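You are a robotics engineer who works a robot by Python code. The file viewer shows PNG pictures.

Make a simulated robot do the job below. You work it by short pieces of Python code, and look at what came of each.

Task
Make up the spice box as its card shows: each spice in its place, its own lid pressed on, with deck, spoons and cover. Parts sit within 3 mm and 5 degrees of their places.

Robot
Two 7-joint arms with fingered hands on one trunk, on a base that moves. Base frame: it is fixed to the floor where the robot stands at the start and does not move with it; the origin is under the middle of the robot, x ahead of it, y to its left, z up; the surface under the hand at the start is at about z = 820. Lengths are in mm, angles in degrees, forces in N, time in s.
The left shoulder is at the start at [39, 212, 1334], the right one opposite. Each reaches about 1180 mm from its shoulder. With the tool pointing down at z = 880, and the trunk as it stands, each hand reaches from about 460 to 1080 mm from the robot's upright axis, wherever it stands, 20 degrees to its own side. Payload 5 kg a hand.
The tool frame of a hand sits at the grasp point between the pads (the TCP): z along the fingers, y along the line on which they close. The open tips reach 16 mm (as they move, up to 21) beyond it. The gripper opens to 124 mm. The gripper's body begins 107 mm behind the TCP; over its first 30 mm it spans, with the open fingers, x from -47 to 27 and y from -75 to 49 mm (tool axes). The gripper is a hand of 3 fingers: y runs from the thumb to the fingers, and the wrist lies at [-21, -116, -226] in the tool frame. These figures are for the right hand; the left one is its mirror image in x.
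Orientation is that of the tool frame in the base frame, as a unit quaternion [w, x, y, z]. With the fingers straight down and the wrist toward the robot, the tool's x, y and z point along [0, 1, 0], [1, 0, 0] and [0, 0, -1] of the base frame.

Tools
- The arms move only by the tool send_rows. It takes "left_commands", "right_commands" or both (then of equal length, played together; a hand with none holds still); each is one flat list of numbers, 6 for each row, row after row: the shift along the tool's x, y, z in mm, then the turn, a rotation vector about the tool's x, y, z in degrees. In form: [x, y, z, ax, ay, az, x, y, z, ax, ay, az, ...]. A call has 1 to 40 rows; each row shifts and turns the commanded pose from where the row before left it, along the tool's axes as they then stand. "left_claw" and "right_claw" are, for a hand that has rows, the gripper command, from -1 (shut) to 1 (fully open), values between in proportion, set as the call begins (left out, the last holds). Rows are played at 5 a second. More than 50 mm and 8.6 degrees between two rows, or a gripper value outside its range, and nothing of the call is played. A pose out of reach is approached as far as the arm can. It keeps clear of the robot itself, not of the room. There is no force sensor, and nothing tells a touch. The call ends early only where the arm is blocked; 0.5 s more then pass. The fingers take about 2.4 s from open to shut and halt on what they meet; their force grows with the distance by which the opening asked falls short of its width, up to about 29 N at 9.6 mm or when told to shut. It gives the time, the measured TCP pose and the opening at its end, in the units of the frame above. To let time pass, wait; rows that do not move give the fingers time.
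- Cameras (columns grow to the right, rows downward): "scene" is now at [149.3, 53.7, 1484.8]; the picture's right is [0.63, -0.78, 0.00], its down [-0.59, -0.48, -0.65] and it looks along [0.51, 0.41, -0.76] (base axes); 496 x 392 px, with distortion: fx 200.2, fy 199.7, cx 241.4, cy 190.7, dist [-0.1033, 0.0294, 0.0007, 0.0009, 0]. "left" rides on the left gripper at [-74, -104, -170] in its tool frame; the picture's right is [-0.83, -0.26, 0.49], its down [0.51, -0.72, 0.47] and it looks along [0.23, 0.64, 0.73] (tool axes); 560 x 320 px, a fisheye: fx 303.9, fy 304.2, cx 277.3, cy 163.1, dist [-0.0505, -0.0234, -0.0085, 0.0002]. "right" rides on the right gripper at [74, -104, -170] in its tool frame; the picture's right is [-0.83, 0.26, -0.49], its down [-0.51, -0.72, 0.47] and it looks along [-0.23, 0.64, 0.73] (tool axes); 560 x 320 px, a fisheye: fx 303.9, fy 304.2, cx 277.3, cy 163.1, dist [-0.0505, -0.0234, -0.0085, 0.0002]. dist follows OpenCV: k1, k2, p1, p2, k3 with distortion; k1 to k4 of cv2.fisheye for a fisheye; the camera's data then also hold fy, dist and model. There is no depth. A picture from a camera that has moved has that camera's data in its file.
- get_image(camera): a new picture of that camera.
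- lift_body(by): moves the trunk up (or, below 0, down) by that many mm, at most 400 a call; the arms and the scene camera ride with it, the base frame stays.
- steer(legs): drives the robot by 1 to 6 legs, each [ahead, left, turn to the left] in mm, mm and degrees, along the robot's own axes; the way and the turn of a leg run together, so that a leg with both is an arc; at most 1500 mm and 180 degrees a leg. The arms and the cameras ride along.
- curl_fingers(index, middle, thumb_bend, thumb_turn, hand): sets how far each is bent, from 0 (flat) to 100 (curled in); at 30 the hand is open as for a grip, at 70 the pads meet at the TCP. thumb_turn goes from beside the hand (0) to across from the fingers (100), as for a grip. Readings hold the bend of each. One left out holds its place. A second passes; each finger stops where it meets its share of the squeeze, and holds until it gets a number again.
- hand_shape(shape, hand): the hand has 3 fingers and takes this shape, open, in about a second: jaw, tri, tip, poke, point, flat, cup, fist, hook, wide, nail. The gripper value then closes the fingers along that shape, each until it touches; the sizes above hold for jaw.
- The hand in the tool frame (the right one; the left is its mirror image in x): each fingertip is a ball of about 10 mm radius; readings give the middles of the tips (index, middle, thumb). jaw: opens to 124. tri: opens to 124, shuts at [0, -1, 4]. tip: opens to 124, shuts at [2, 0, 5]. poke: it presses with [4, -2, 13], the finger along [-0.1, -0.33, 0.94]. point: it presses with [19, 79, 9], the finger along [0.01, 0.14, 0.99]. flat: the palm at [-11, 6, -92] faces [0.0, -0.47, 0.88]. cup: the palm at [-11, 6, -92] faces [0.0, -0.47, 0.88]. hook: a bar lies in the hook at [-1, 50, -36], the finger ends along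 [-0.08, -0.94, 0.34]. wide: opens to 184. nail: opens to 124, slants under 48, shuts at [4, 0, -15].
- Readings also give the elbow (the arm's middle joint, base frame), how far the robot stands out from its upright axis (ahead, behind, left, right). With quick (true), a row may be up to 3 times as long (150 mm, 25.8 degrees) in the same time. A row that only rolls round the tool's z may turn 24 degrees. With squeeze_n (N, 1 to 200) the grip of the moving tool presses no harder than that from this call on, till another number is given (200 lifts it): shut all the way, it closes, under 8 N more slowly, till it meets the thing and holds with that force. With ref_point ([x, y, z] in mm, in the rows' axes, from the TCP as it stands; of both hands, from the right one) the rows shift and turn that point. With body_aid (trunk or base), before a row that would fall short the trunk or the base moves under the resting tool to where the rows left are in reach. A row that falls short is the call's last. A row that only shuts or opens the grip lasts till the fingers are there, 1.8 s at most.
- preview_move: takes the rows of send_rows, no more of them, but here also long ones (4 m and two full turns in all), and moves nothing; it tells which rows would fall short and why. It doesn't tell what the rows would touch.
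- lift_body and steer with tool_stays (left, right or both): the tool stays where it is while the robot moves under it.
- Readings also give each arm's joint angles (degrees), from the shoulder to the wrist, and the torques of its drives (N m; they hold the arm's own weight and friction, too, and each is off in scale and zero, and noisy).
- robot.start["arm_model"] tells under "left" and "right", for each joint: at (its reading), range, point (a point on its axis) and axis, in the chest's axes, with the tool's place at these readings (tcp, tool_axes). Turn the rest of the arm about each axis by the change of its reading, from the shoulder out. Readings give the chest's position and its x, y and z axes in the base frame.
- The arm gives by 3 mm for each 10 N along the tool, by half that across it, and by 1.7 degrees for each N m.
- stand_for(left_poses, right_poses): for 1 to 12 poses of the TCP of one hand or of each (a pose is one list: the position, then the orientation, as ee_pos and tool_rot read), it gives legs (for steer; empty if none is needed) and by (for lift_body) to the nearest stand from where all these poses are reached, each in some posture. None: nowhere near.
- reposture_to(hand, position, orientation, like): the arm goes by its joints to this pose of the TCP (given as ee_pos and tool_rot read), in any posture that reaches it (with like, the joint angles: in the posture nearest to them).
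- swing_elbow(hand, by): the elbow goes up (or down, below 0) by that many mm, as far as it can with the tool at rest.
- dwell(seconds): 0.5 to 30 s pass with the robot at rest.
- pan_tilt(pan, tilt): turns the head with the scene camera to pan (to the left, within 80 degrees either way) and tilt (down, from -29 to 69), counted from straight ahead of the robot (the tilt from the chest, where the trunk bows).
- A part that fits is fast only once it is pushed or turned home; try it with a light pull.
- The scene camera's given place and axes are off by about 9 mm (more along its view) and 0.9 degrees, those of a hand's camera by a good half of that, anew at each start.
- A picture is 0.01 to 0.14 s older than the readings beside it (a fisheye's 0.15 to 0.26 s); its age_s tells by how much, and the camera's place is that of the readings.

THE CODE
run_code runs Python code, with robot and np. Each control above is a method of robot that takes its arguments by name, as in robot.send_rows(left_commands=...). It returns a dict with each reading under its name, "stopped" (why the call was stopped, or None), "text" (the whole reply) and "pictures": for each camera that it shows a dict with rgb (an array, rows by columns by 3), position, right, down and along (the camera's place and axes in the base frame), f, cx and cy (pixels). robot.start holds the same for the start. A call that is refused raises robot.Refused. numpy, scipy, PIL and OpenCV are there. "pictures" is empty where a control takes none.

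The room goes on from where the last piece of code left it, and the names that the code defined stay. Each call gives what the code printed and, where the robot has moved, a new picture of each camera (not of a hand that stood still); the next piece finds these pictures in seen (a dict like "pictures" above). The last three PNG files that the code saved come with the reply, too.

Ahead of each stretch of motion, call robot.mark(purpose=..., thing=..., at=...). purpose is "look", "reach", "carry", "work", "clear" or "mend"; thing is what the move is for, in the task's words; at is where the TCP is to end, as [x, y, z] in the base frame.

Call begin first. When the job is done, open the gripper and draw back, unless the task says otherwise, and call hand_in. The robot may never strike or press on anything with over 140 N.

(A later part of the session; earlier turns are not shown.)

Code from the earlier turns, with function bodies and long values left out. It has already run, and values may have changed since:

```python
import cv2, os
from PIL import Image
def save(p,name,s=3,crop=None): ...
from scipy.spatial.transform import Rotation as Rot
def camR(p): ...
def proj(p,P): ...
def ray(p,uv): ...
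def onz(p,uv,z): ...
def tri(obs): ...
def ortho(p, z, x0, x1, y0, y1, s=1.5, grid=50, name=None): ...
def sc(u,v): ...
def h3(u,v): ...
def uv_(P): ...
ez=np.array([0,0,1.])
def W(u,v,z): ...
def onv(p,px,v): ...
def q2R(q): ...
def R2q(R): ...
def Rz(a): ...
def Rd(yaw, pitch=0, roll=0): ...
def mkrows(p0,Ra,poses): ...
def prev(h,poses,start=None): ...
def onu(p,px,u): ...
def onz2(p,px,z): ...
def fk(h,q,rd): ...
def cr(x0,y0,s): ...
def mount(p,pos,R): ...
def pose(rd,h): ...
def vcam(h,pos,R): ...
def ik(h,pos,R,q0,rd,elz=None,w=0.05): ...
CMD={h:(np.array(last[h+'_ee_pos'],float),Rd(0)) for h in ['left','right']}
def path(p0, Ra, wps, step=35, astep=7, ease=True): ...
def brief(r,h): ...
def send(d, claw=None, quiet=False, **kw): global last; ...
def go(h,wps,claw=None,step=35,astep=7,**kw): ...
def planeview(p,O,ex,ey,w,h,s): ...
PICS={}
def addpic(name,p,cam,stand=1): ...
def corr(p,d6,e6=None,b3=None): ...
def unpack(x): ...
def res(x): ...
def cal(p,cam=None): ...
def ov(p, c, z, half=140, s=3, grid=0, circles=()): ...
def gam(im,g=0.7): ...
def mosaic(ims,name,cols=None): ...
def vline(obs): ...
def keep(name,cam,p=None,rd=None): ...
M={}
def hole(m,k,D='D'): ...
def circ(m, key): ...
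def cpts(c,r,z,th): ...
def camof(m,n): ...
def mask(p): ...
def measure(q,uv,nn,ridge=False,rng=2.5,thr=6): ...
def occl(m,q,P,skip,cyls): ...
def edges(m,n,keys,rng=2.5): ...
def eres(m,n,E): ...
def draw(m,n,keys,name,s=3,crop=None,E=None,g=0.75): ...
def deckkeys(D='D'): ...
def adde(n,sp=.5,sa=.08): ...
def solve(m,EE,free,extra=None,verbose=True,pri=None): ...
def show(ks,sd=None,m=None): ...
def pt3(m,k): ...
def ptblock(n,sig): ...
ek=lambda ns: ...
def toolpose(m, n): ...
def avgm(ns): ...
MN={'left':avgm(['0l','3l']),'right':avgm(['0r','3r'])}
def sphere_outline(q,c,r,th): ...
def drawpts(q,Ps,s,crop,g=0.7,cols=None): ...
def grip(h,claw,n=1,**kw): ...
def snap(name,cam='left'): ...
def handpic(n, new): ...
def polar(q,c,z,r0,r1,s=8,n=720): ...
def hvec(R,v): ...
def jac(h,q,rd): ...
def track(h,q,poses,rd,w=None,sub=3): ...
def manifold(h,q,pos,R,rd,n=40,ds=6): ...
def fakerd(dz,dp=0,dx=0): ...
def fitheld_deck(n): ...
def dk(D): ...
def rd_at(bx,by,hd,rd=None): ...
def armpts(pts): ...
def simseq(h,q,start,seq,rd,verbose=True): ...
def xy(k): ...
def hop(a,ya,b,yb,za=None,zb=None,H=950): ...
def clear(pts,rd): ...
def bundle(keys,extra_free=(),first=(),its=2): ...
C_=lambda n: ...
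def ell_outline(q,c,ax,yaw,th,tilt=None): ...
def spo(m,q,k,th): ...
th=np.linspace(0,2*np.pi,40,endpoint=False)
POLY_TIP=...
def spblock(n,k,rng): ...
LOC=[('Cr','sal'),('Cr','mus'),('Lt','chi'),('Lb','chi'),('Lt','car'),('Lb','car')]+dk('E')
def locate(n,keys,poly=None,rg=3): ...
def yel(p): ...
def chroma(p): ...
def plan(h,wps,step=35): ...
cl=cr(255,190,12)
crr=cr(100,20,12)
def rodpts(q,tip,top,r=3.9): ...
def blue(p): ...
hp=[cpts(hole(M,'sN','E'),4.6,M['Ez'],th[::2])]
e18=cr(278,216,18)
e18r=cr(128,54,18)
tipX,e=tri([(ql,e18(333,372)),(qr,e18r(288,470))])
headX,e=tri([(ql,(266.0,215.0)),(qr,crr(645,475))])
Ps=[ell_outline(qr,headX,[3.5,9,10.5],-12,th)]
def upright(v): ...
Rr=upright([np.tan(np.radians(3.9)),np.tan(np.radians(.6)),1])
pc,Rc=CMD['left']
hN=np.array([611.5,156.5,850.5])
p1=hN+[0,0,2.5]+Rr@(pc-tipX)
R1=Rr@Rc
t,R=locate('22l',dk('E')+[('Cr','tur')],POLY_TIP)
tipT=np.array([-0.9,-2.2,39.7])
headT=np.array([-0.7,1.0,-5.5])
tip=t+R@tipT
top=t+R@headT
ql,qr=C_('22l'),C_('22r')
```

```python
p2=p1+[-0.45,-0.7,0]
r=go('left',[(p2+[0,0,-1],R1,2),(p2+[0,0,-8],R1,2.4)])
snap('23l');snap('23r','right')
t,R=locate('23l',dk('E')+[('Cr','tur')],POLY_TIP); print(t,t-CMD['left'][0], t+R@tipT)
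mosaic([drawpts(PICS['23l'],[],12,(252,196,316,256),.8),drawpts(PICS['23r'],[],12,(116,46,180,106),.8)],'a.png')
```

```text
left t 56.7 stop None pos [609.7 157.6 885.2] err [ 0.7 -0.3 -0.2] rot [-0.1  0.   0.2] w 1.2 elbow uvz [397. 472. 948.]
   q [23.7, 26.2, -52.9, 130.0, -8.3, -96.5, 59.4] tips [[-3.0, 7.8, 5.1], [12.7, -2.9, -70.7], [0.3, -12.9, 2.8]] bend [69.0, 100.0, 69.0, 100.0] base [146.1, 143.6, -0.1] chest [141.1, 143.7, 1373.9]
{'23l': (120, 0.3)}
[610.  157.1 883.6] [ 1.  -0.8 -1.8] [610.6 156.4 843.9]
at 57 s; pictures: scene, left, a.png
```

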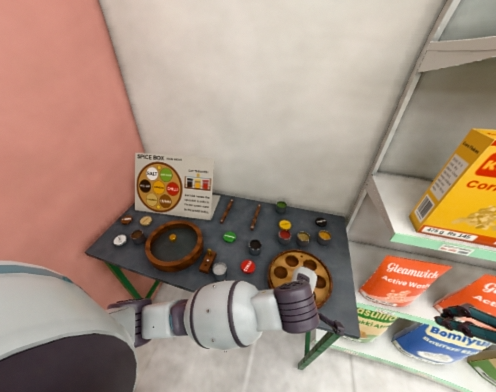

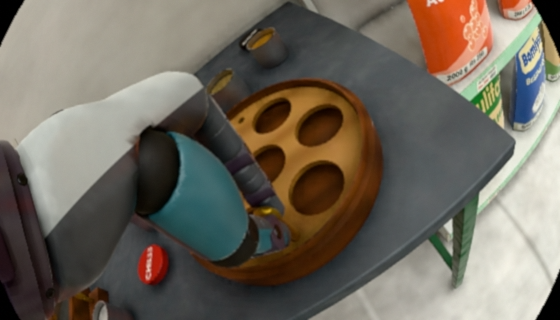

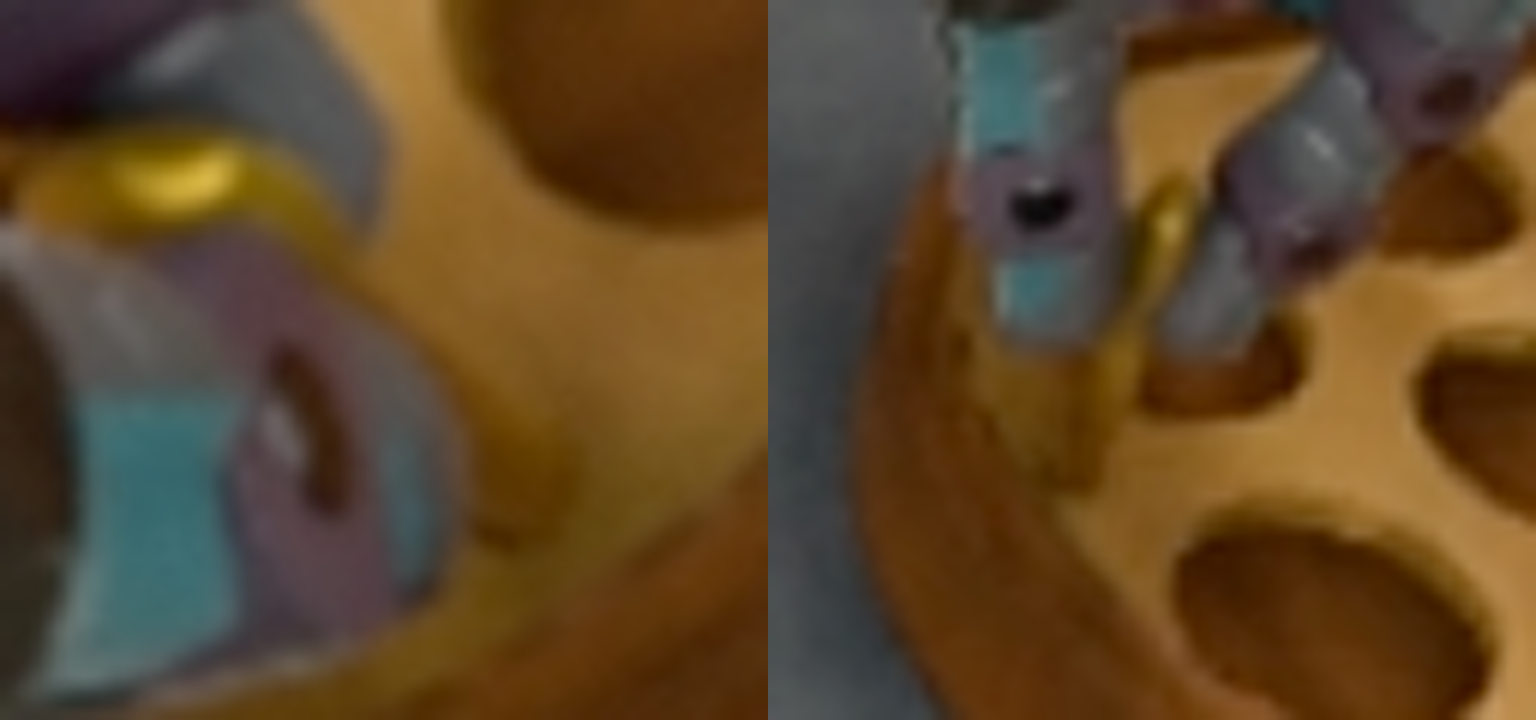

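```python
p3=p2+[0.3,0,-20]
r=go('left',[(p3,R1,3)])
snap('24l');snap('24r','right')
robot.mark(purpose="clear",thing="spoon",at=(p3+[0,0,50]).tolist())
r=send({'left':[(p3,R1)]*3},claw={'left':-0.6})
snap('25l');snap('25r','right')
r=go('left',[(p3+[0,0,24],R1,12),(p3+[0,0,50],R1,26)])
snap('26l');snap('26r','right')
mosaic([drawpts(PICS[n],[],8,(248,186,318,256),.8) for n in('24l','25l','26l')]+[drawpts(PICS[n],[],8,(112,40,182,110),.8) for n in('24r','25r','26r')],'a.png',3)
```

```text
left t 58.0 stop None pos [607.6 160.1 873.8] err [-1.7  2.2  0.4] rot [-0.1  0.   0.2] w 1.2 elbow uvz [395. 477. 950.]
   q [23.6, 26.8, -53.7, 129.1, -8.6, -95.2, 60.4] tips [[-3.0, 7.8, 5.1], [12.7, -2.9, -70.7], [0.3, -12.9, 2.8]] bend [69.0, 100.0, 69.0, 100.0] base [146.1, 143.7, -0.1] chest [140.0, 144.2, 1373.2]
left t 59.7 stop None pos [607.6 160.2 873.5] err [-1.7  2.3  0.1] rot [-0.1  0.   0.2] w 28.0 elbow uvz [395. 477. 950.]
   q [23.6, 26.8, -53.7, 129.0, -8.6, -95.1, 60.4] tips [[-2.3, 22.4, 4.9], [13.3, -3.3, -57.7], [0.2, -23.0, 2.9]] bend [61.0, 94.0, 62.0, 100.0] base [146.1, 143.7, -0.1] chest [140.1, 144.3, 1373.2]
left t 60.8 stop None pos [609.4 155.3 923. ] err [ 0.1 -2.6 -0.4] rot [-0.2 -0.1  0.2] w 28.0 elbow uvz [410. 459. 949.]
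   q [25.8, 24.9, -51.8, 133.0, -6.7, -101.4, 57.8] tips [[-2.3, 22.4, 4.9], [12.3, -3.8, -57.5], [0.2, -23.0, 2.9]] bend [61.0, 93.0, 62.0, 100.0] base [146.1, 143.7, -0.1] chest [140.2, 144.1, 1373.1]
at 61 s; pictures: scene, left, a.png
```

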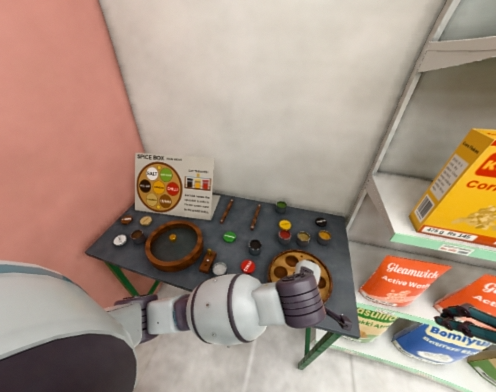

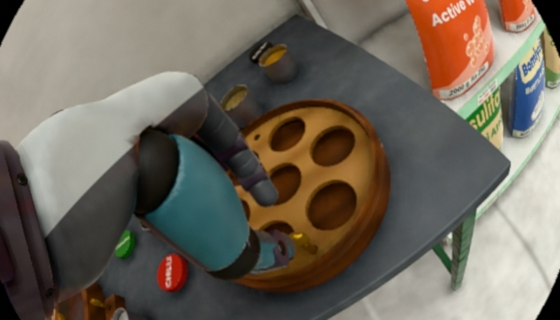

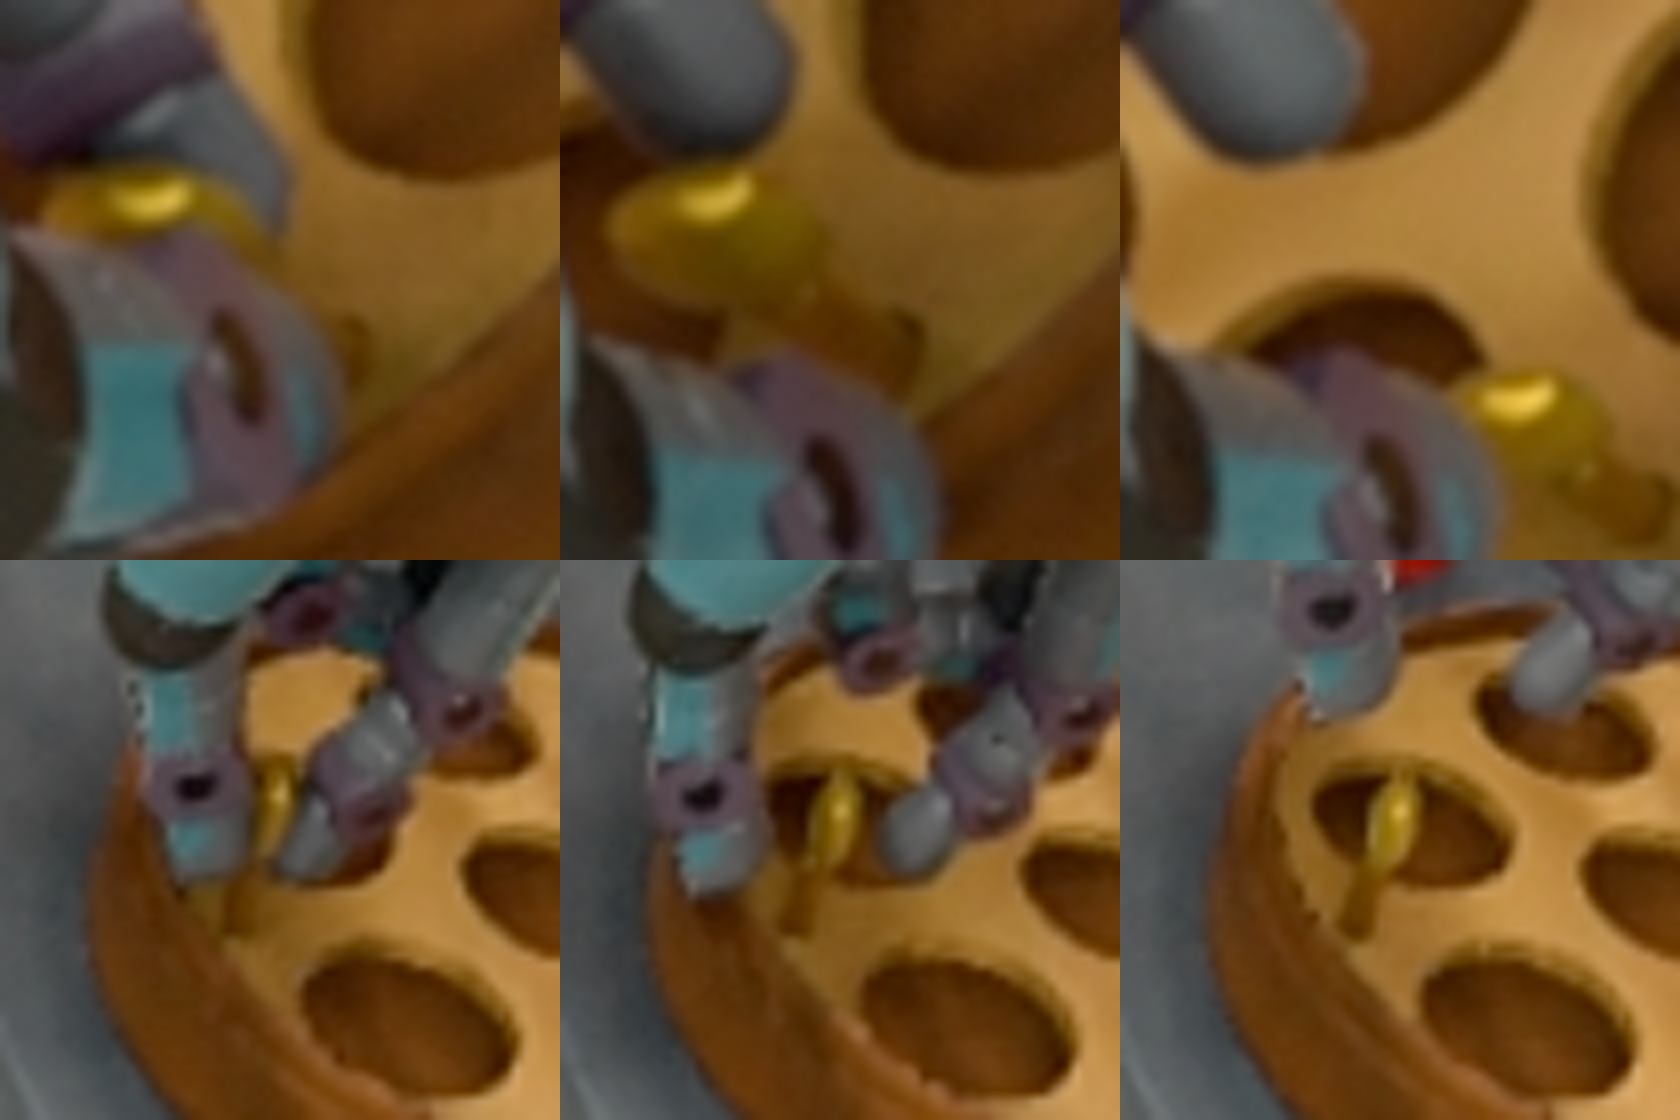

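```python
for n in ['24l','25l','26l']:
    t,R=locate(n,dk('E')+[('Cr','tur')],POLY_TIP,4); print(n,t)
for n in ['25r','26r']:
    PICS[n]['occ']=[[(125,10),(200,10),(190,58),(168,82),(130,86),(125,70)]]; locate(n,dk('E')+[('Cr','tur'),('Cr','sal')])
c8=cr(248,186,8); c8r=cr(112,40,8)
hx,e=tri([(C_('25l'),c8(720-560,240)),(C_('25r'),c8r(835-560,820-560)),(C_('26r'),c8r(1395-1120,820-560))]); print(hx,e,hx-hN, 'lean',np.degrees((hx-hN)[:2]/(hx[2]-848)))
mosaic([drawpts(C_('25l'),[ell_outline(C_('25l'),hx,[3.5,9.3,10.5],-12,th)]+hp,12,(246,190,306,250),.7),drawpts(C_('26r'),[ell_outline(C_('26r'),hx,[3.5,9.3,10.5],-12,th),hN+np.linspace(0,40,9)[:,None]*ez]+hp,18,(126,56,166,96),.7)],'a.png')
Rs2=Rd(18)
wps=[(CMD['left'][0]+[5,30,15],R1),(np.array([627,500,935.]),Rs2),(np.array([629,521.5,912.]),Rs2),(np.array([629,521.5,868.]),Rs2),(np.array([635,515,935.]),Rs2),(np.r_[hole(M,'sF','E'),935],Rd(8,4)),(np.r_[hole(M,'sF','E'),873],Rd(8,4))]
plan('left',wps)
```

```text
{'24l': (70, 0.9)}
24l [610.2 158.3 874.3]
{'25l': (186, 0.29)}
25l [610.9 158.2 875. ]
{'26l': (134, 0.37)}
26l [608.9 155.7 921.6]
{'25r': (116, 0.31)}
{'26r': (119, 0.31)}
[611.5 156.7 880.1] [array([-0.3, -0.4]), array([-0.1,  0. ]), array([-0.1,  0.1])] [-0.   0.2 29.6] lean [-0.   0.4]
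0      [  26.   28.  -48.  135.   -3. -101.   57.] [415. 483. 960.] {'lsh': 143, 'rsh': 328, 'wall': 378, 'tab': 94, 'body': 73, 'jl': 8} j 4
1      [  4.  62. -15. 134.  23. -79.  64.] [ 328.  722. 1134.] {'lsh': 64, 'rsh': 362, 'wall': 139, 'tab': 116, 'body': 101, 'jl': 5} j 4
2      [  1.  63. -13. 131.  23. -74.  64.] [ 317.  729. 1143.] {'lsh': 55, 'rsh': 552, 'wall': 131, 'tab': 178, 'body': 259, 'jl': 12} j 4
3      [ -0.  60. -16. 128.  19. -71.  64.] [ 307.  719. 1122.] {'lsh': 41, 'rsh': 552, 'wall': 141, 'tab': 143, 'body': 250, 'jl': 16} j 4
4      [  4.  63. -13. 132.  25. -77.  63.] [ 328.  727. 1143.] {'lsh': 66, 'rsh': 544, 'wall': 134, 'tab': 191, 'body': 259, 'jl': 11} j 4
5      [ 39.  24. -45. 113.   5. -93.  55.] [505. 430. 994.] {'lsh': 90, 'rsh': 208, 'wall': 178, 'tab': 46, 'body': 134, 'jl': 12} j 4
6      [ 36.  24. -47. 109.   2. -86.  57.] [483. 436. 981.] {'lsh': 186, 'rsh': 208, 'wall': 425, 'tab': 50, 'body': 128, 'jl': 28} j 6
every row is in reach
at 61 s; pictures: scene, a.png
```

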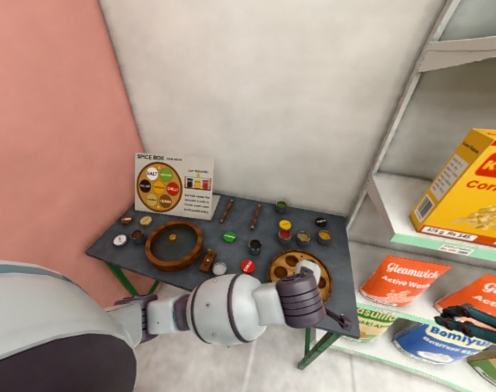

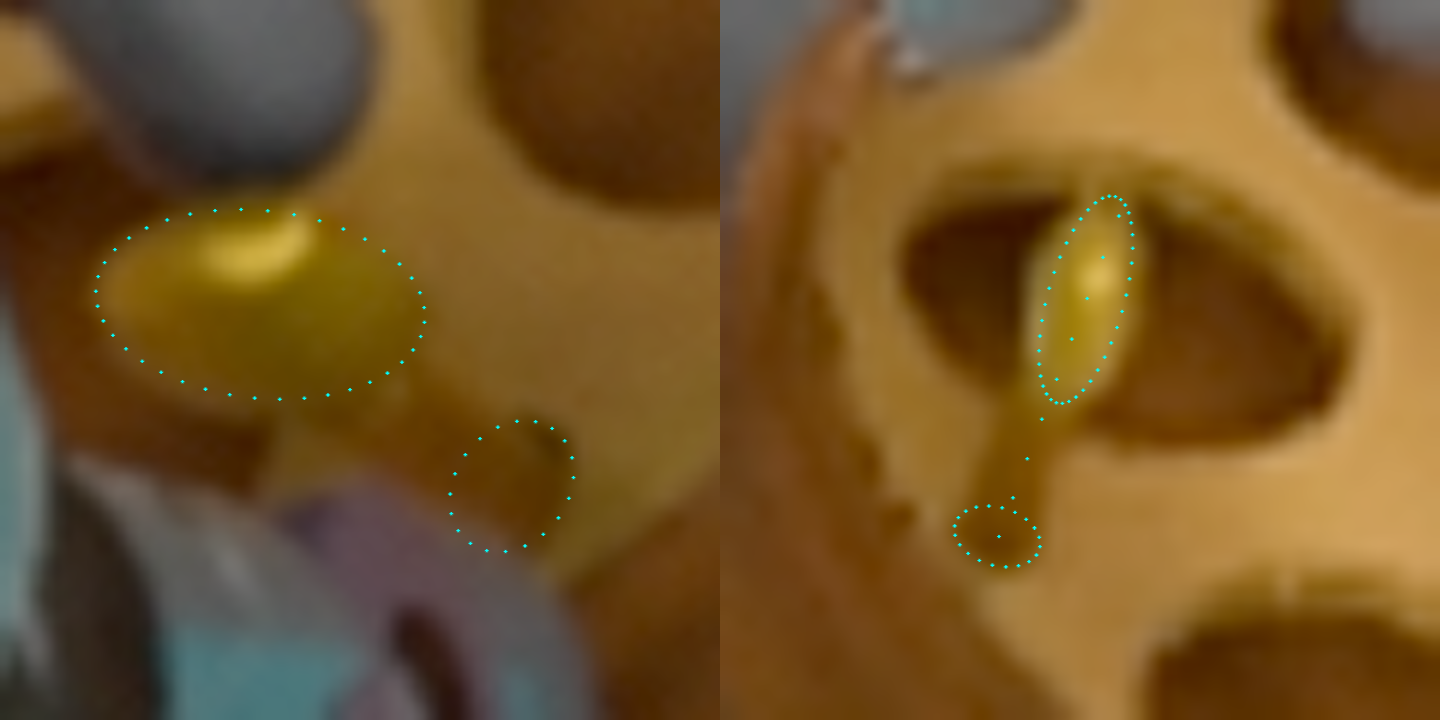

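```python
Rs2=Rd(20)
SF=np.array([630.2,519.8])
g=np.r_[SF,868.]-Rs2@np.array([-1.2,0.3,0])-[1.0,-0.4,0]
robot.mark(purpose="reach",thing="spoon",at=g.tolist())
r=go('left',[(np.array([618,250,938.]),Rd(8,2),35),(g+[0,-30,62],Rs2,35),(g+[0,0,36],Rs2,14)])
snap('27l'); t,R=locate('27l',LOC,POLY_TIP); print(t,t-CMD['left'][0])
q=C_('27l'); drawn=drawpts(q,[spo(M,q,'SF',th),cpts(SF,4.2,845,th[::2])],12,(255,185,335,265),.7); Image.fromarray(drawn).save('a.png')
```

```text
left t 63.8 stop None pos [627.1 521.6 903. ] err [-1.4  0.4 -1. ] rot [-0.1 -0.1 -0. ] w 28.0 elbow uvz [ 312.  720. 1129.]
   q [0.7, 61.2, -13.8, 130.3, 21.0, -75.1, 64.6] tips [[-2.3, 22.4, 4.9], [12.3, -3.8, -57.5], [0.2, -23.0, 2.9]] bend [61.0, 93.0, 62.0, 100.0] base [146.1, 143.7, -0.1] chest [138.5, 145.3, 1375.2]
{'27l': (265, 0.15)}
[628.8 519.1 905.2] [ 0.3 -2.1  1.2]
at 64 s; pictures: scene, left, a.png
```

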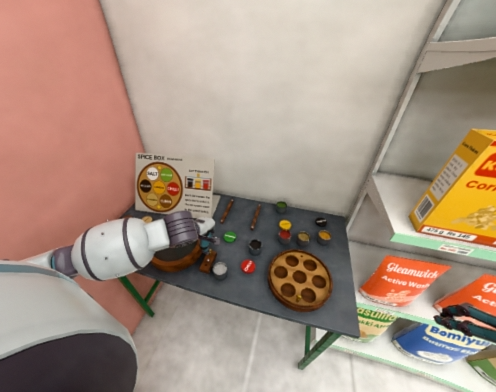

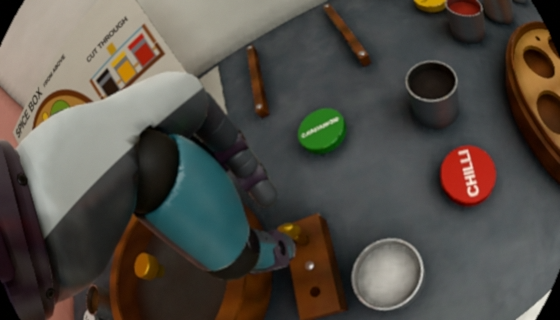

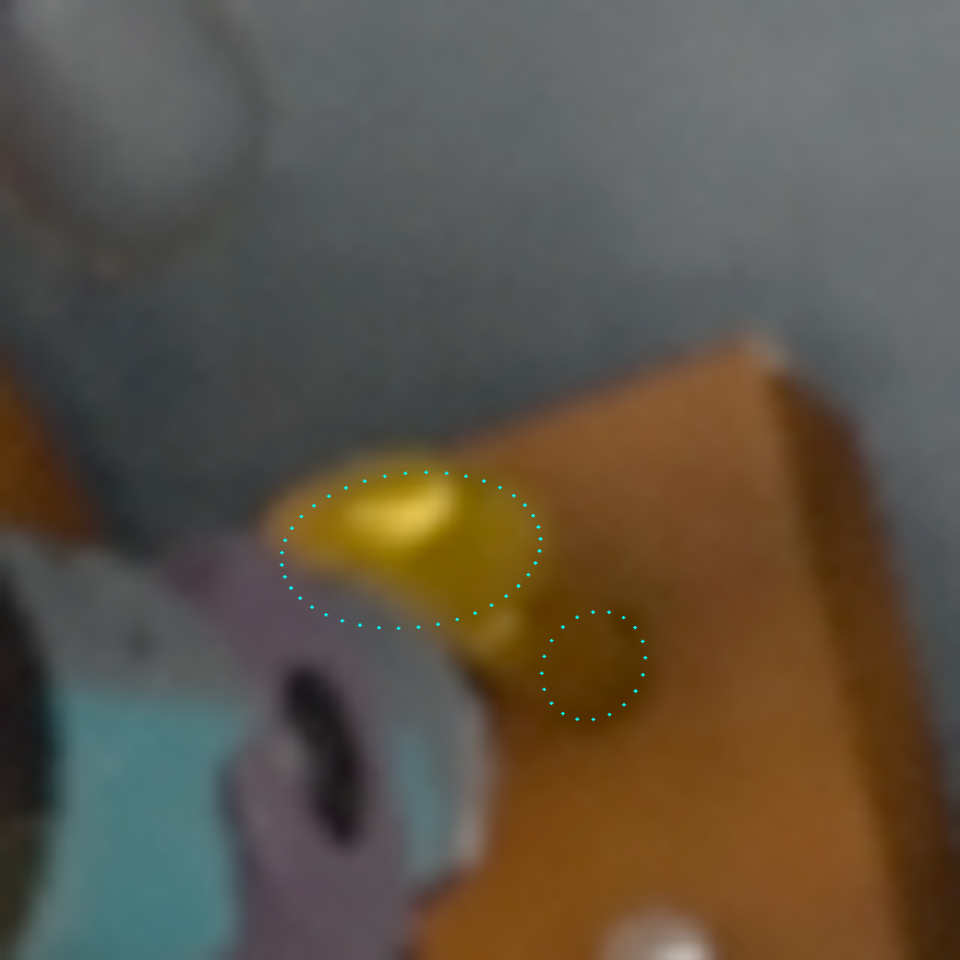

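```python
g=g+[0,1.5,0]
r=go('left',[(g+[0,0,12],Rs2,12),(g,Rs2,6)])
snap('28l'); t,R=locate('28l',LOC,POLY_TIP); print(t,t-CMD['left'][0],R.T@(np.r_[630.4,520.1,874]-t))
mosaic([cv2.resize(gam(PICS[n]['rgb'][180:270,245:335]),None,fx=9,fy=9,interpolation=cv2.INTER_CUBIC) for n in ['18l','28l']],'a.png')
```

```text
left t 65.3 stop None pos [627.9 523.8 867.7] err [-0.6  1.1 -0.3] rot [ 0.  0. -0.] w 28.0 elbow uvz [ 304.  715. 1116.]
   q [-0.6, 59.0, -15.4, 127.3, 17.6, -71.9, 64.3] tips [[-2.3, 22.4, 4.9], [12.3, -3.8, -57.5], [0.2, -23.0, 2.9]] bend [61.0, 93.0, 62.0, 100.0] base [146.1, 143.7, -0.1] chest [138.8, 144.9, 1375.2]
{'28l': (265, 0.18)}
[628.8 522.9 867.5] [ 0.3  0.2 -0.5] [-3.2  0.5 -6.5]
at 65 s; pictures: scene, left, a.png
```

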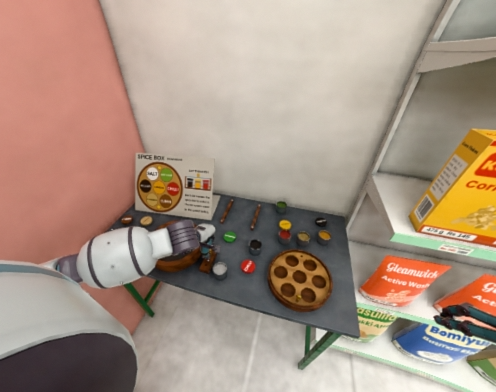

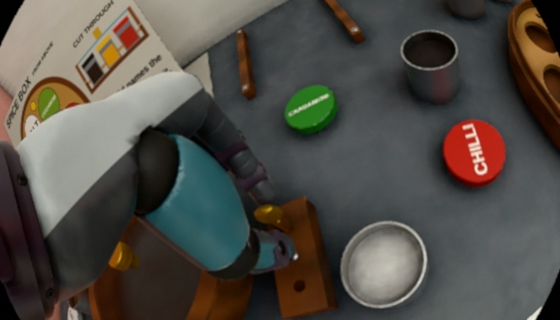

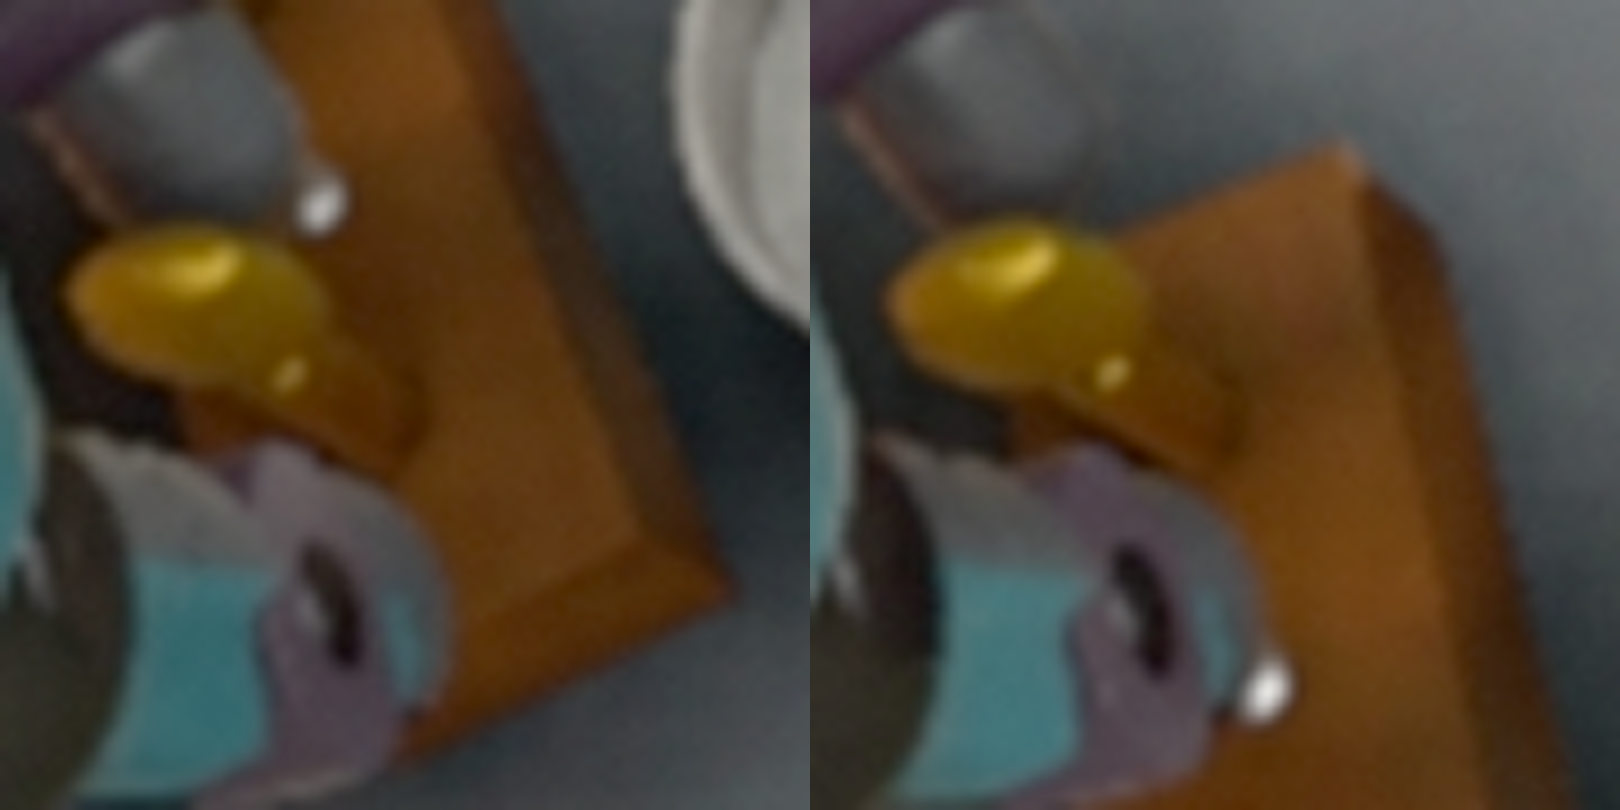

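```python
g=g+[0.3,-1.0,0]
r=send({'left':[(g,Rs2)]},claw={'left':-1},squeeze_n=15)
r=grip('left',-1)
snap('29l')
tgt=hole(M,'sF','E')
robot.mark(purpose="carry",thing="spoon",at=[float(tgt[0]),float(tgt[1]),874])
r=go('left',[(g+[0,0,24],Rs2,6),(g+[0,0,40],Rs2,8)])
snap('30l')
mosaic([cv2.resize(gam(PICS[n]['rgb'][185:255,245:315]),None,fx=8,fy=8,interpolation=cv2.INTER_CUBIC) for n in ['20l','29l','30l']],'a.png')
```

```text
left t 66.0 stop None pos [628.2 520.9 868.4] err [-0.6 -0.8  0.4] rot [ 0.  -0.2 -0. ] w 18.1 elbow uvz [ 304.  714. 1115.]
   q [-0.5, 58.8, -15.6, 127.3, 17.4, -72.1, 64.2] tips [[-2.1, 18.1, 4.4], [12.3, -3.8, -57.5], [0.0, -17.2, 2.6]] bend [64.0, 93.0, 65.0, 100.0] base [146.1, 143.7, -0.1] chest [138.7, 144.8, 1375.2]
left t 67.0 stop None pos [628.1 521.1 868.5] err [-0.7 -0.6  0.5] rot [ 0.  -0.2 -0. ] w 7.4 elbow uvz [ 302.  713. 1116.]
   q [-0.5, 58.8, -15.6, 127.3, 17.4, -72.1, 64.2] tips [[-4.1, 13.3, 4.0], [11.8, -5.1, -61.4], [-0.9, -9.8, 2.7]] bend [68.0, 95.0, 71.0, 100.0] base [146.1, 143.7, -0.1] chest [138.8, 144.9, 1375.1]
left t 68.6 stop None pos [627.7 521.5 907.5] err [-1.1 -0.2 -0.5] rot [ 0.  -0.2 -0. ] w 6.7 elbow uvz [ 315.  724. 1132.]
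   q [0.9, 61.6, -13.1, 131.0, 21.4, -75.5, 64.7] tips [[-4.0, 12.8, 5.4], [12.0, -3.4, -71.5], [-0.9, -9.8, 2.7]] bend [68.0, 100.0, 71.0, 100.0] base [146.1, 143.7, -0.1] chest [140.7, 143.2, 1372.8]
at 69 s; pictures: scene, left, a.png
```

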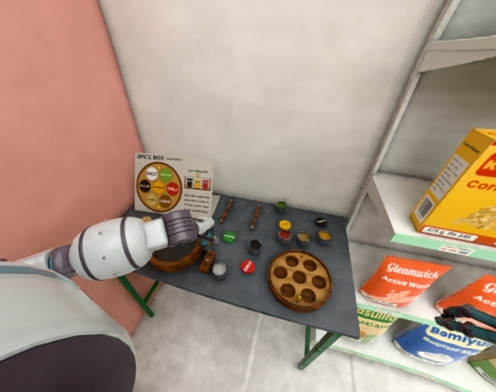

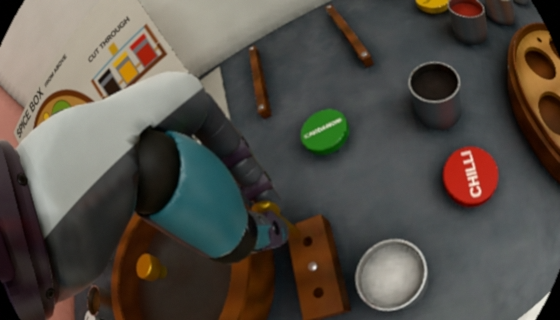

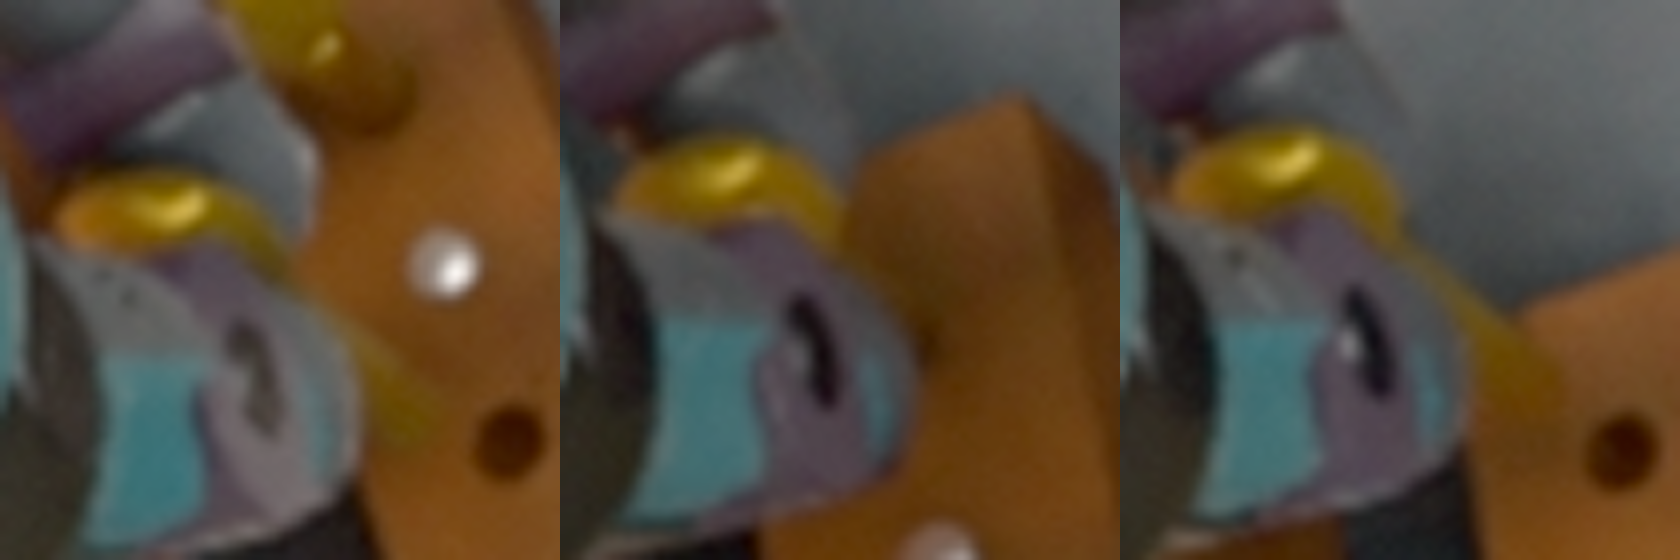

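```python
def intool(px,zt,h='left'):
    p=dict(PICS['30l']); p['position']=MN[h][0]; p['right'],p['down'],p['along']=MN[h][1]
    q=corr(p,np.array([M[h+str(i)] for i in range(6)])); return onz(q,px,zt)
print('check first',intool(e18(333,372),39.7),intool((266,215),-5.5))
tipT=intool((294.6,232.8),39.7); headT=intool((265.3,209.8),-5.5); print(tipT,headT)
Rb=Rd(-28); Rb=upright(Rb@(headT-tipT))@Rb
hF=np.r_[tgt,850.5]
pp=hF+[0,0,9]-Rb@tipT-[1.3,-0.8,0]
wps=[(g+[4,-10,68],Rs2,28),(pp+[-15,30,35],Rb,35),(pp+[0,0,12],Rb,20),(pp,Rb,8)]
plan('left',wps)
r=go('left',wps)
snap('31l');snap('31r','right')
save(gam(PICS['31l']['rgb']),'a.png',12,(245,180,335,270))
save(gam(PICS['31r']['rgb']),'b.png',12,(170,20,260,110))
```

```text
check first [-0.9 -1.8 39.7] [-0.7  1.1 -5.5]
[-0.7  1.6 39.7] [-1.4  5.3 -5.5]
0      [  4.  62. -13. 133.  24. -79.  64.] [ 327.  720. 1132.] {'lsh': 62, 'rsh': 538, 'wall': 140, 'tab': 189, 'body': 254, 'jl': 11} j 4
1      [ 38.  37. -42. 116.  33. -69.  24.] [ 494.  537. 1037.] {'lsh': 92, 'rsh': 311, 'wall': 170, 'tab': 88, 'body': 187, 'jl': 12} j 4
2      [ 39.  33. -44. 112.  30. -68.  24.] [ 501.  506. 1023.] {'lsh': 178, 'rsh': 278, 'wall': 355, 'tab': 73, 'body': 172, 'jl': 32} j 4
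3      [ 38.  33. -44. 111.  30. -67.  24.] [ 497.  506. 1020.] {'lsh': 176, 'rsh': 278, 'wall': 355, 'tab': 72, 'body': 171, 'jl': 33} j 4
every row is in reach
left t 72.5 stop None pos [786.2 195.  897.4] err [ 0.6  0.2 -1.5] rot [ 0.1 -0.1 -0.2] w 6.3 elbow uvz [ 495.  503. 1017.]
   q [37.9, 32.7, -43.9, 110.4, 29.5, -66.9, 23.1] tips [[-3.7, 12.5, 5.3], [12.0, -3.4, -71.5], [-1.1, -9.4, 2.7]] bend [68.0, 100.0, 71.0, 100.0] base [146.1, 143.7, -0.1] chest [140.7, 144.0, 1372.7]
at 72 s; pictures: scene, left, a.png, b.png
```

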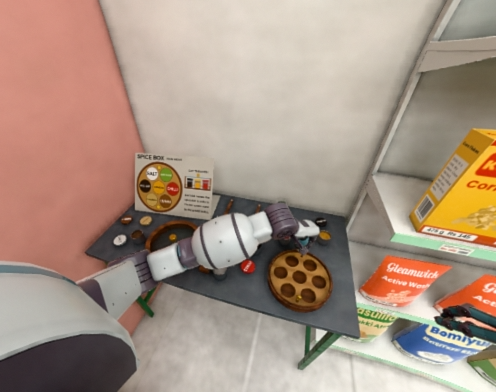

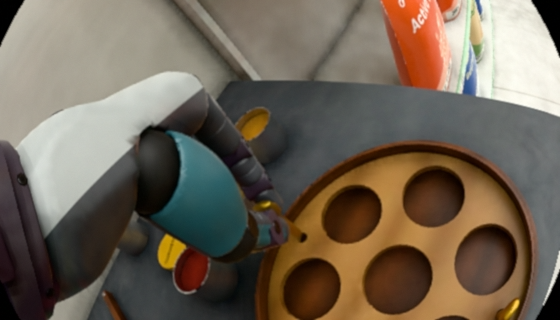

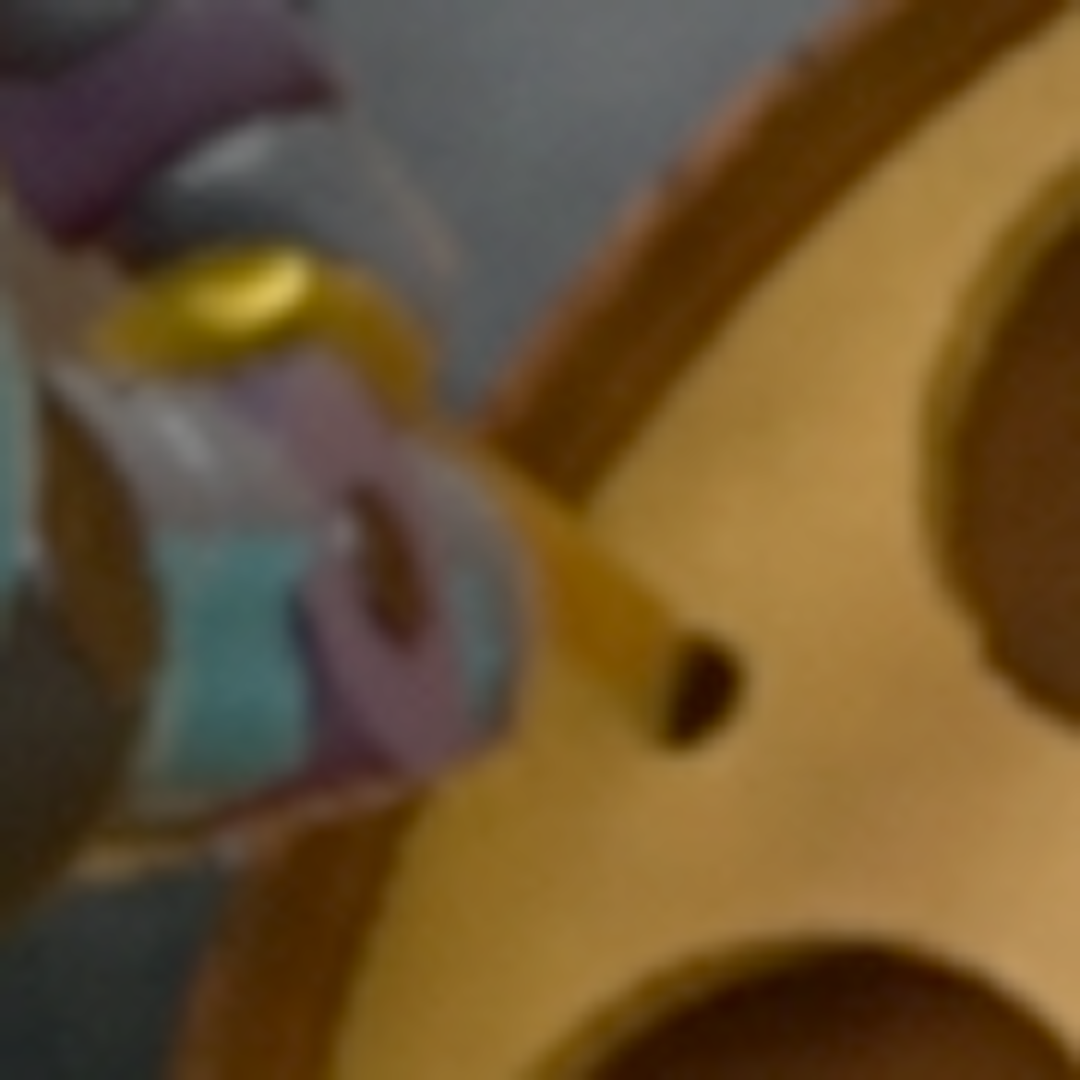

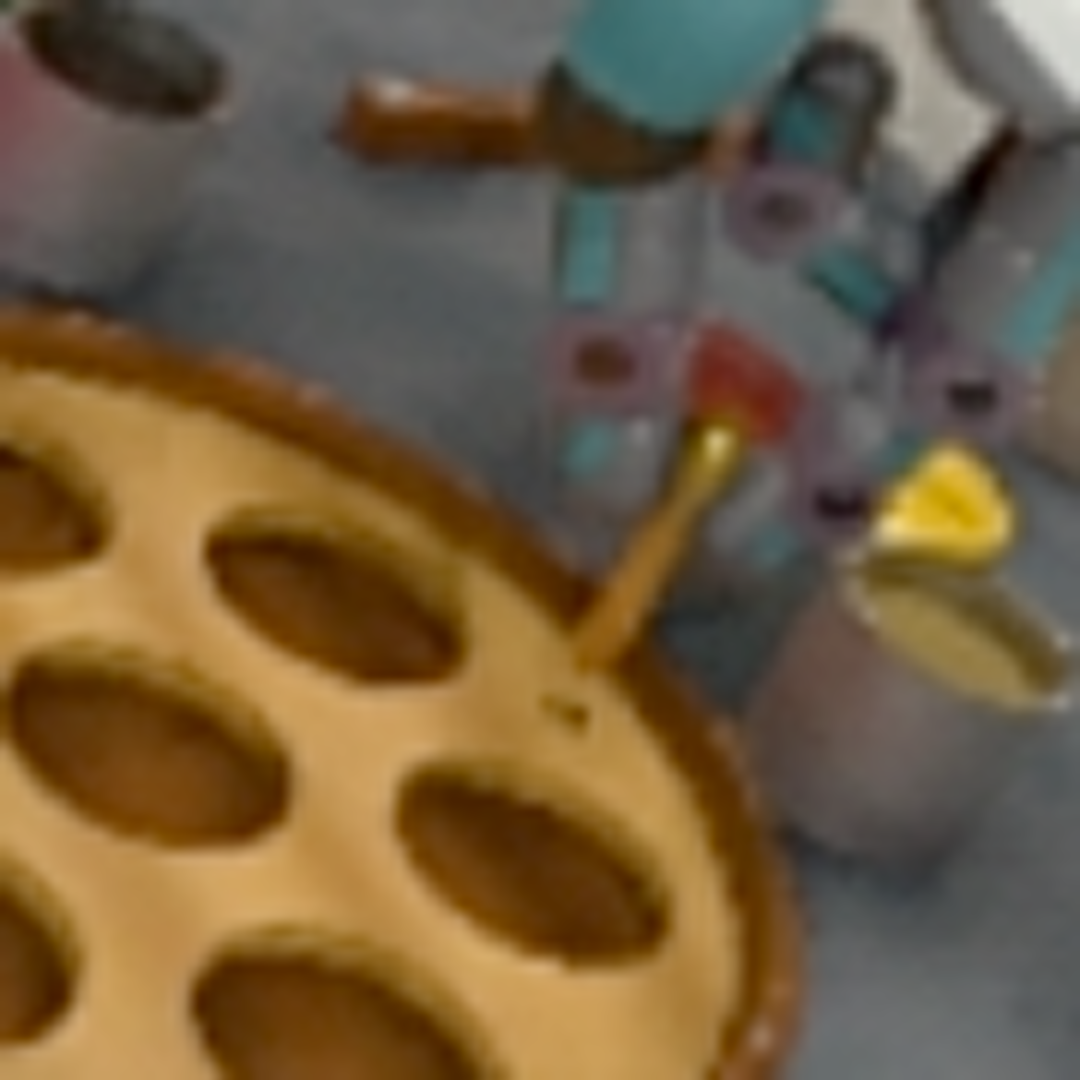

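```python
PICS['31r']['occ']=[[(212,0),(280,0),(265,66),(232,70),(222,78),(214,66)],[(135,55),(152,55),(150,88),(135,88)]]
locate('31r',dk('E')+[('Cr','tur'),('Cr','sal'),('Cr','mus')])
PICS['31l']['occ']=[[(492,295),(525,295),(525,320),(492,320)]]
t,R=locate('31l',dk('E'),POLY_TIP,4); print(t,t-CMD['left'][0])
ql,qr=C_('31l'),C_('31r'); cl=cr(245,180,12); crr=cr(170,20,12)
tip=t+R@tipT; top=t+R@headT; print('tip',tip,'top',top,'hole',hF,onz(ql,cl(686,690),850.5),onz(qr,crr(563,712),850.5))
hp=[cpts(hF[:2],4.6,850.5,th[::2])]
print(tri([(ql,(265.3,209.8)),(qr,crr(703,470))]))
mosaic([drawpts(q,rodpts(q,tip,top,3.7)+hp,18,c,g_) for q,c,g_ in [(ql,(276,214,316,252),.8),(qr,(200,48,240,86),.8),(blue(ql),(276,214,316,252),1),(blue(qr),(200,48,240,86),1)]],'a.png',2)
```

```text
{'31r': (176, 0.31)}
{'31l': (305, 0.31)}
[788.5 194.4 894. ] [ 2.9 -0.4 -4.9]
tip [792.  191.2 854.6] top [792.1 191.  899.9] hole [790.6 190.6 850.5] [786.5 190.3 850.5] [789.7 190.6 850.5]
(array([788.1, 190.8, 905.4]), [array([-0.8, -0.9]), array([-0.4,  0.1])])
at 72 s; pictures: a.png
```

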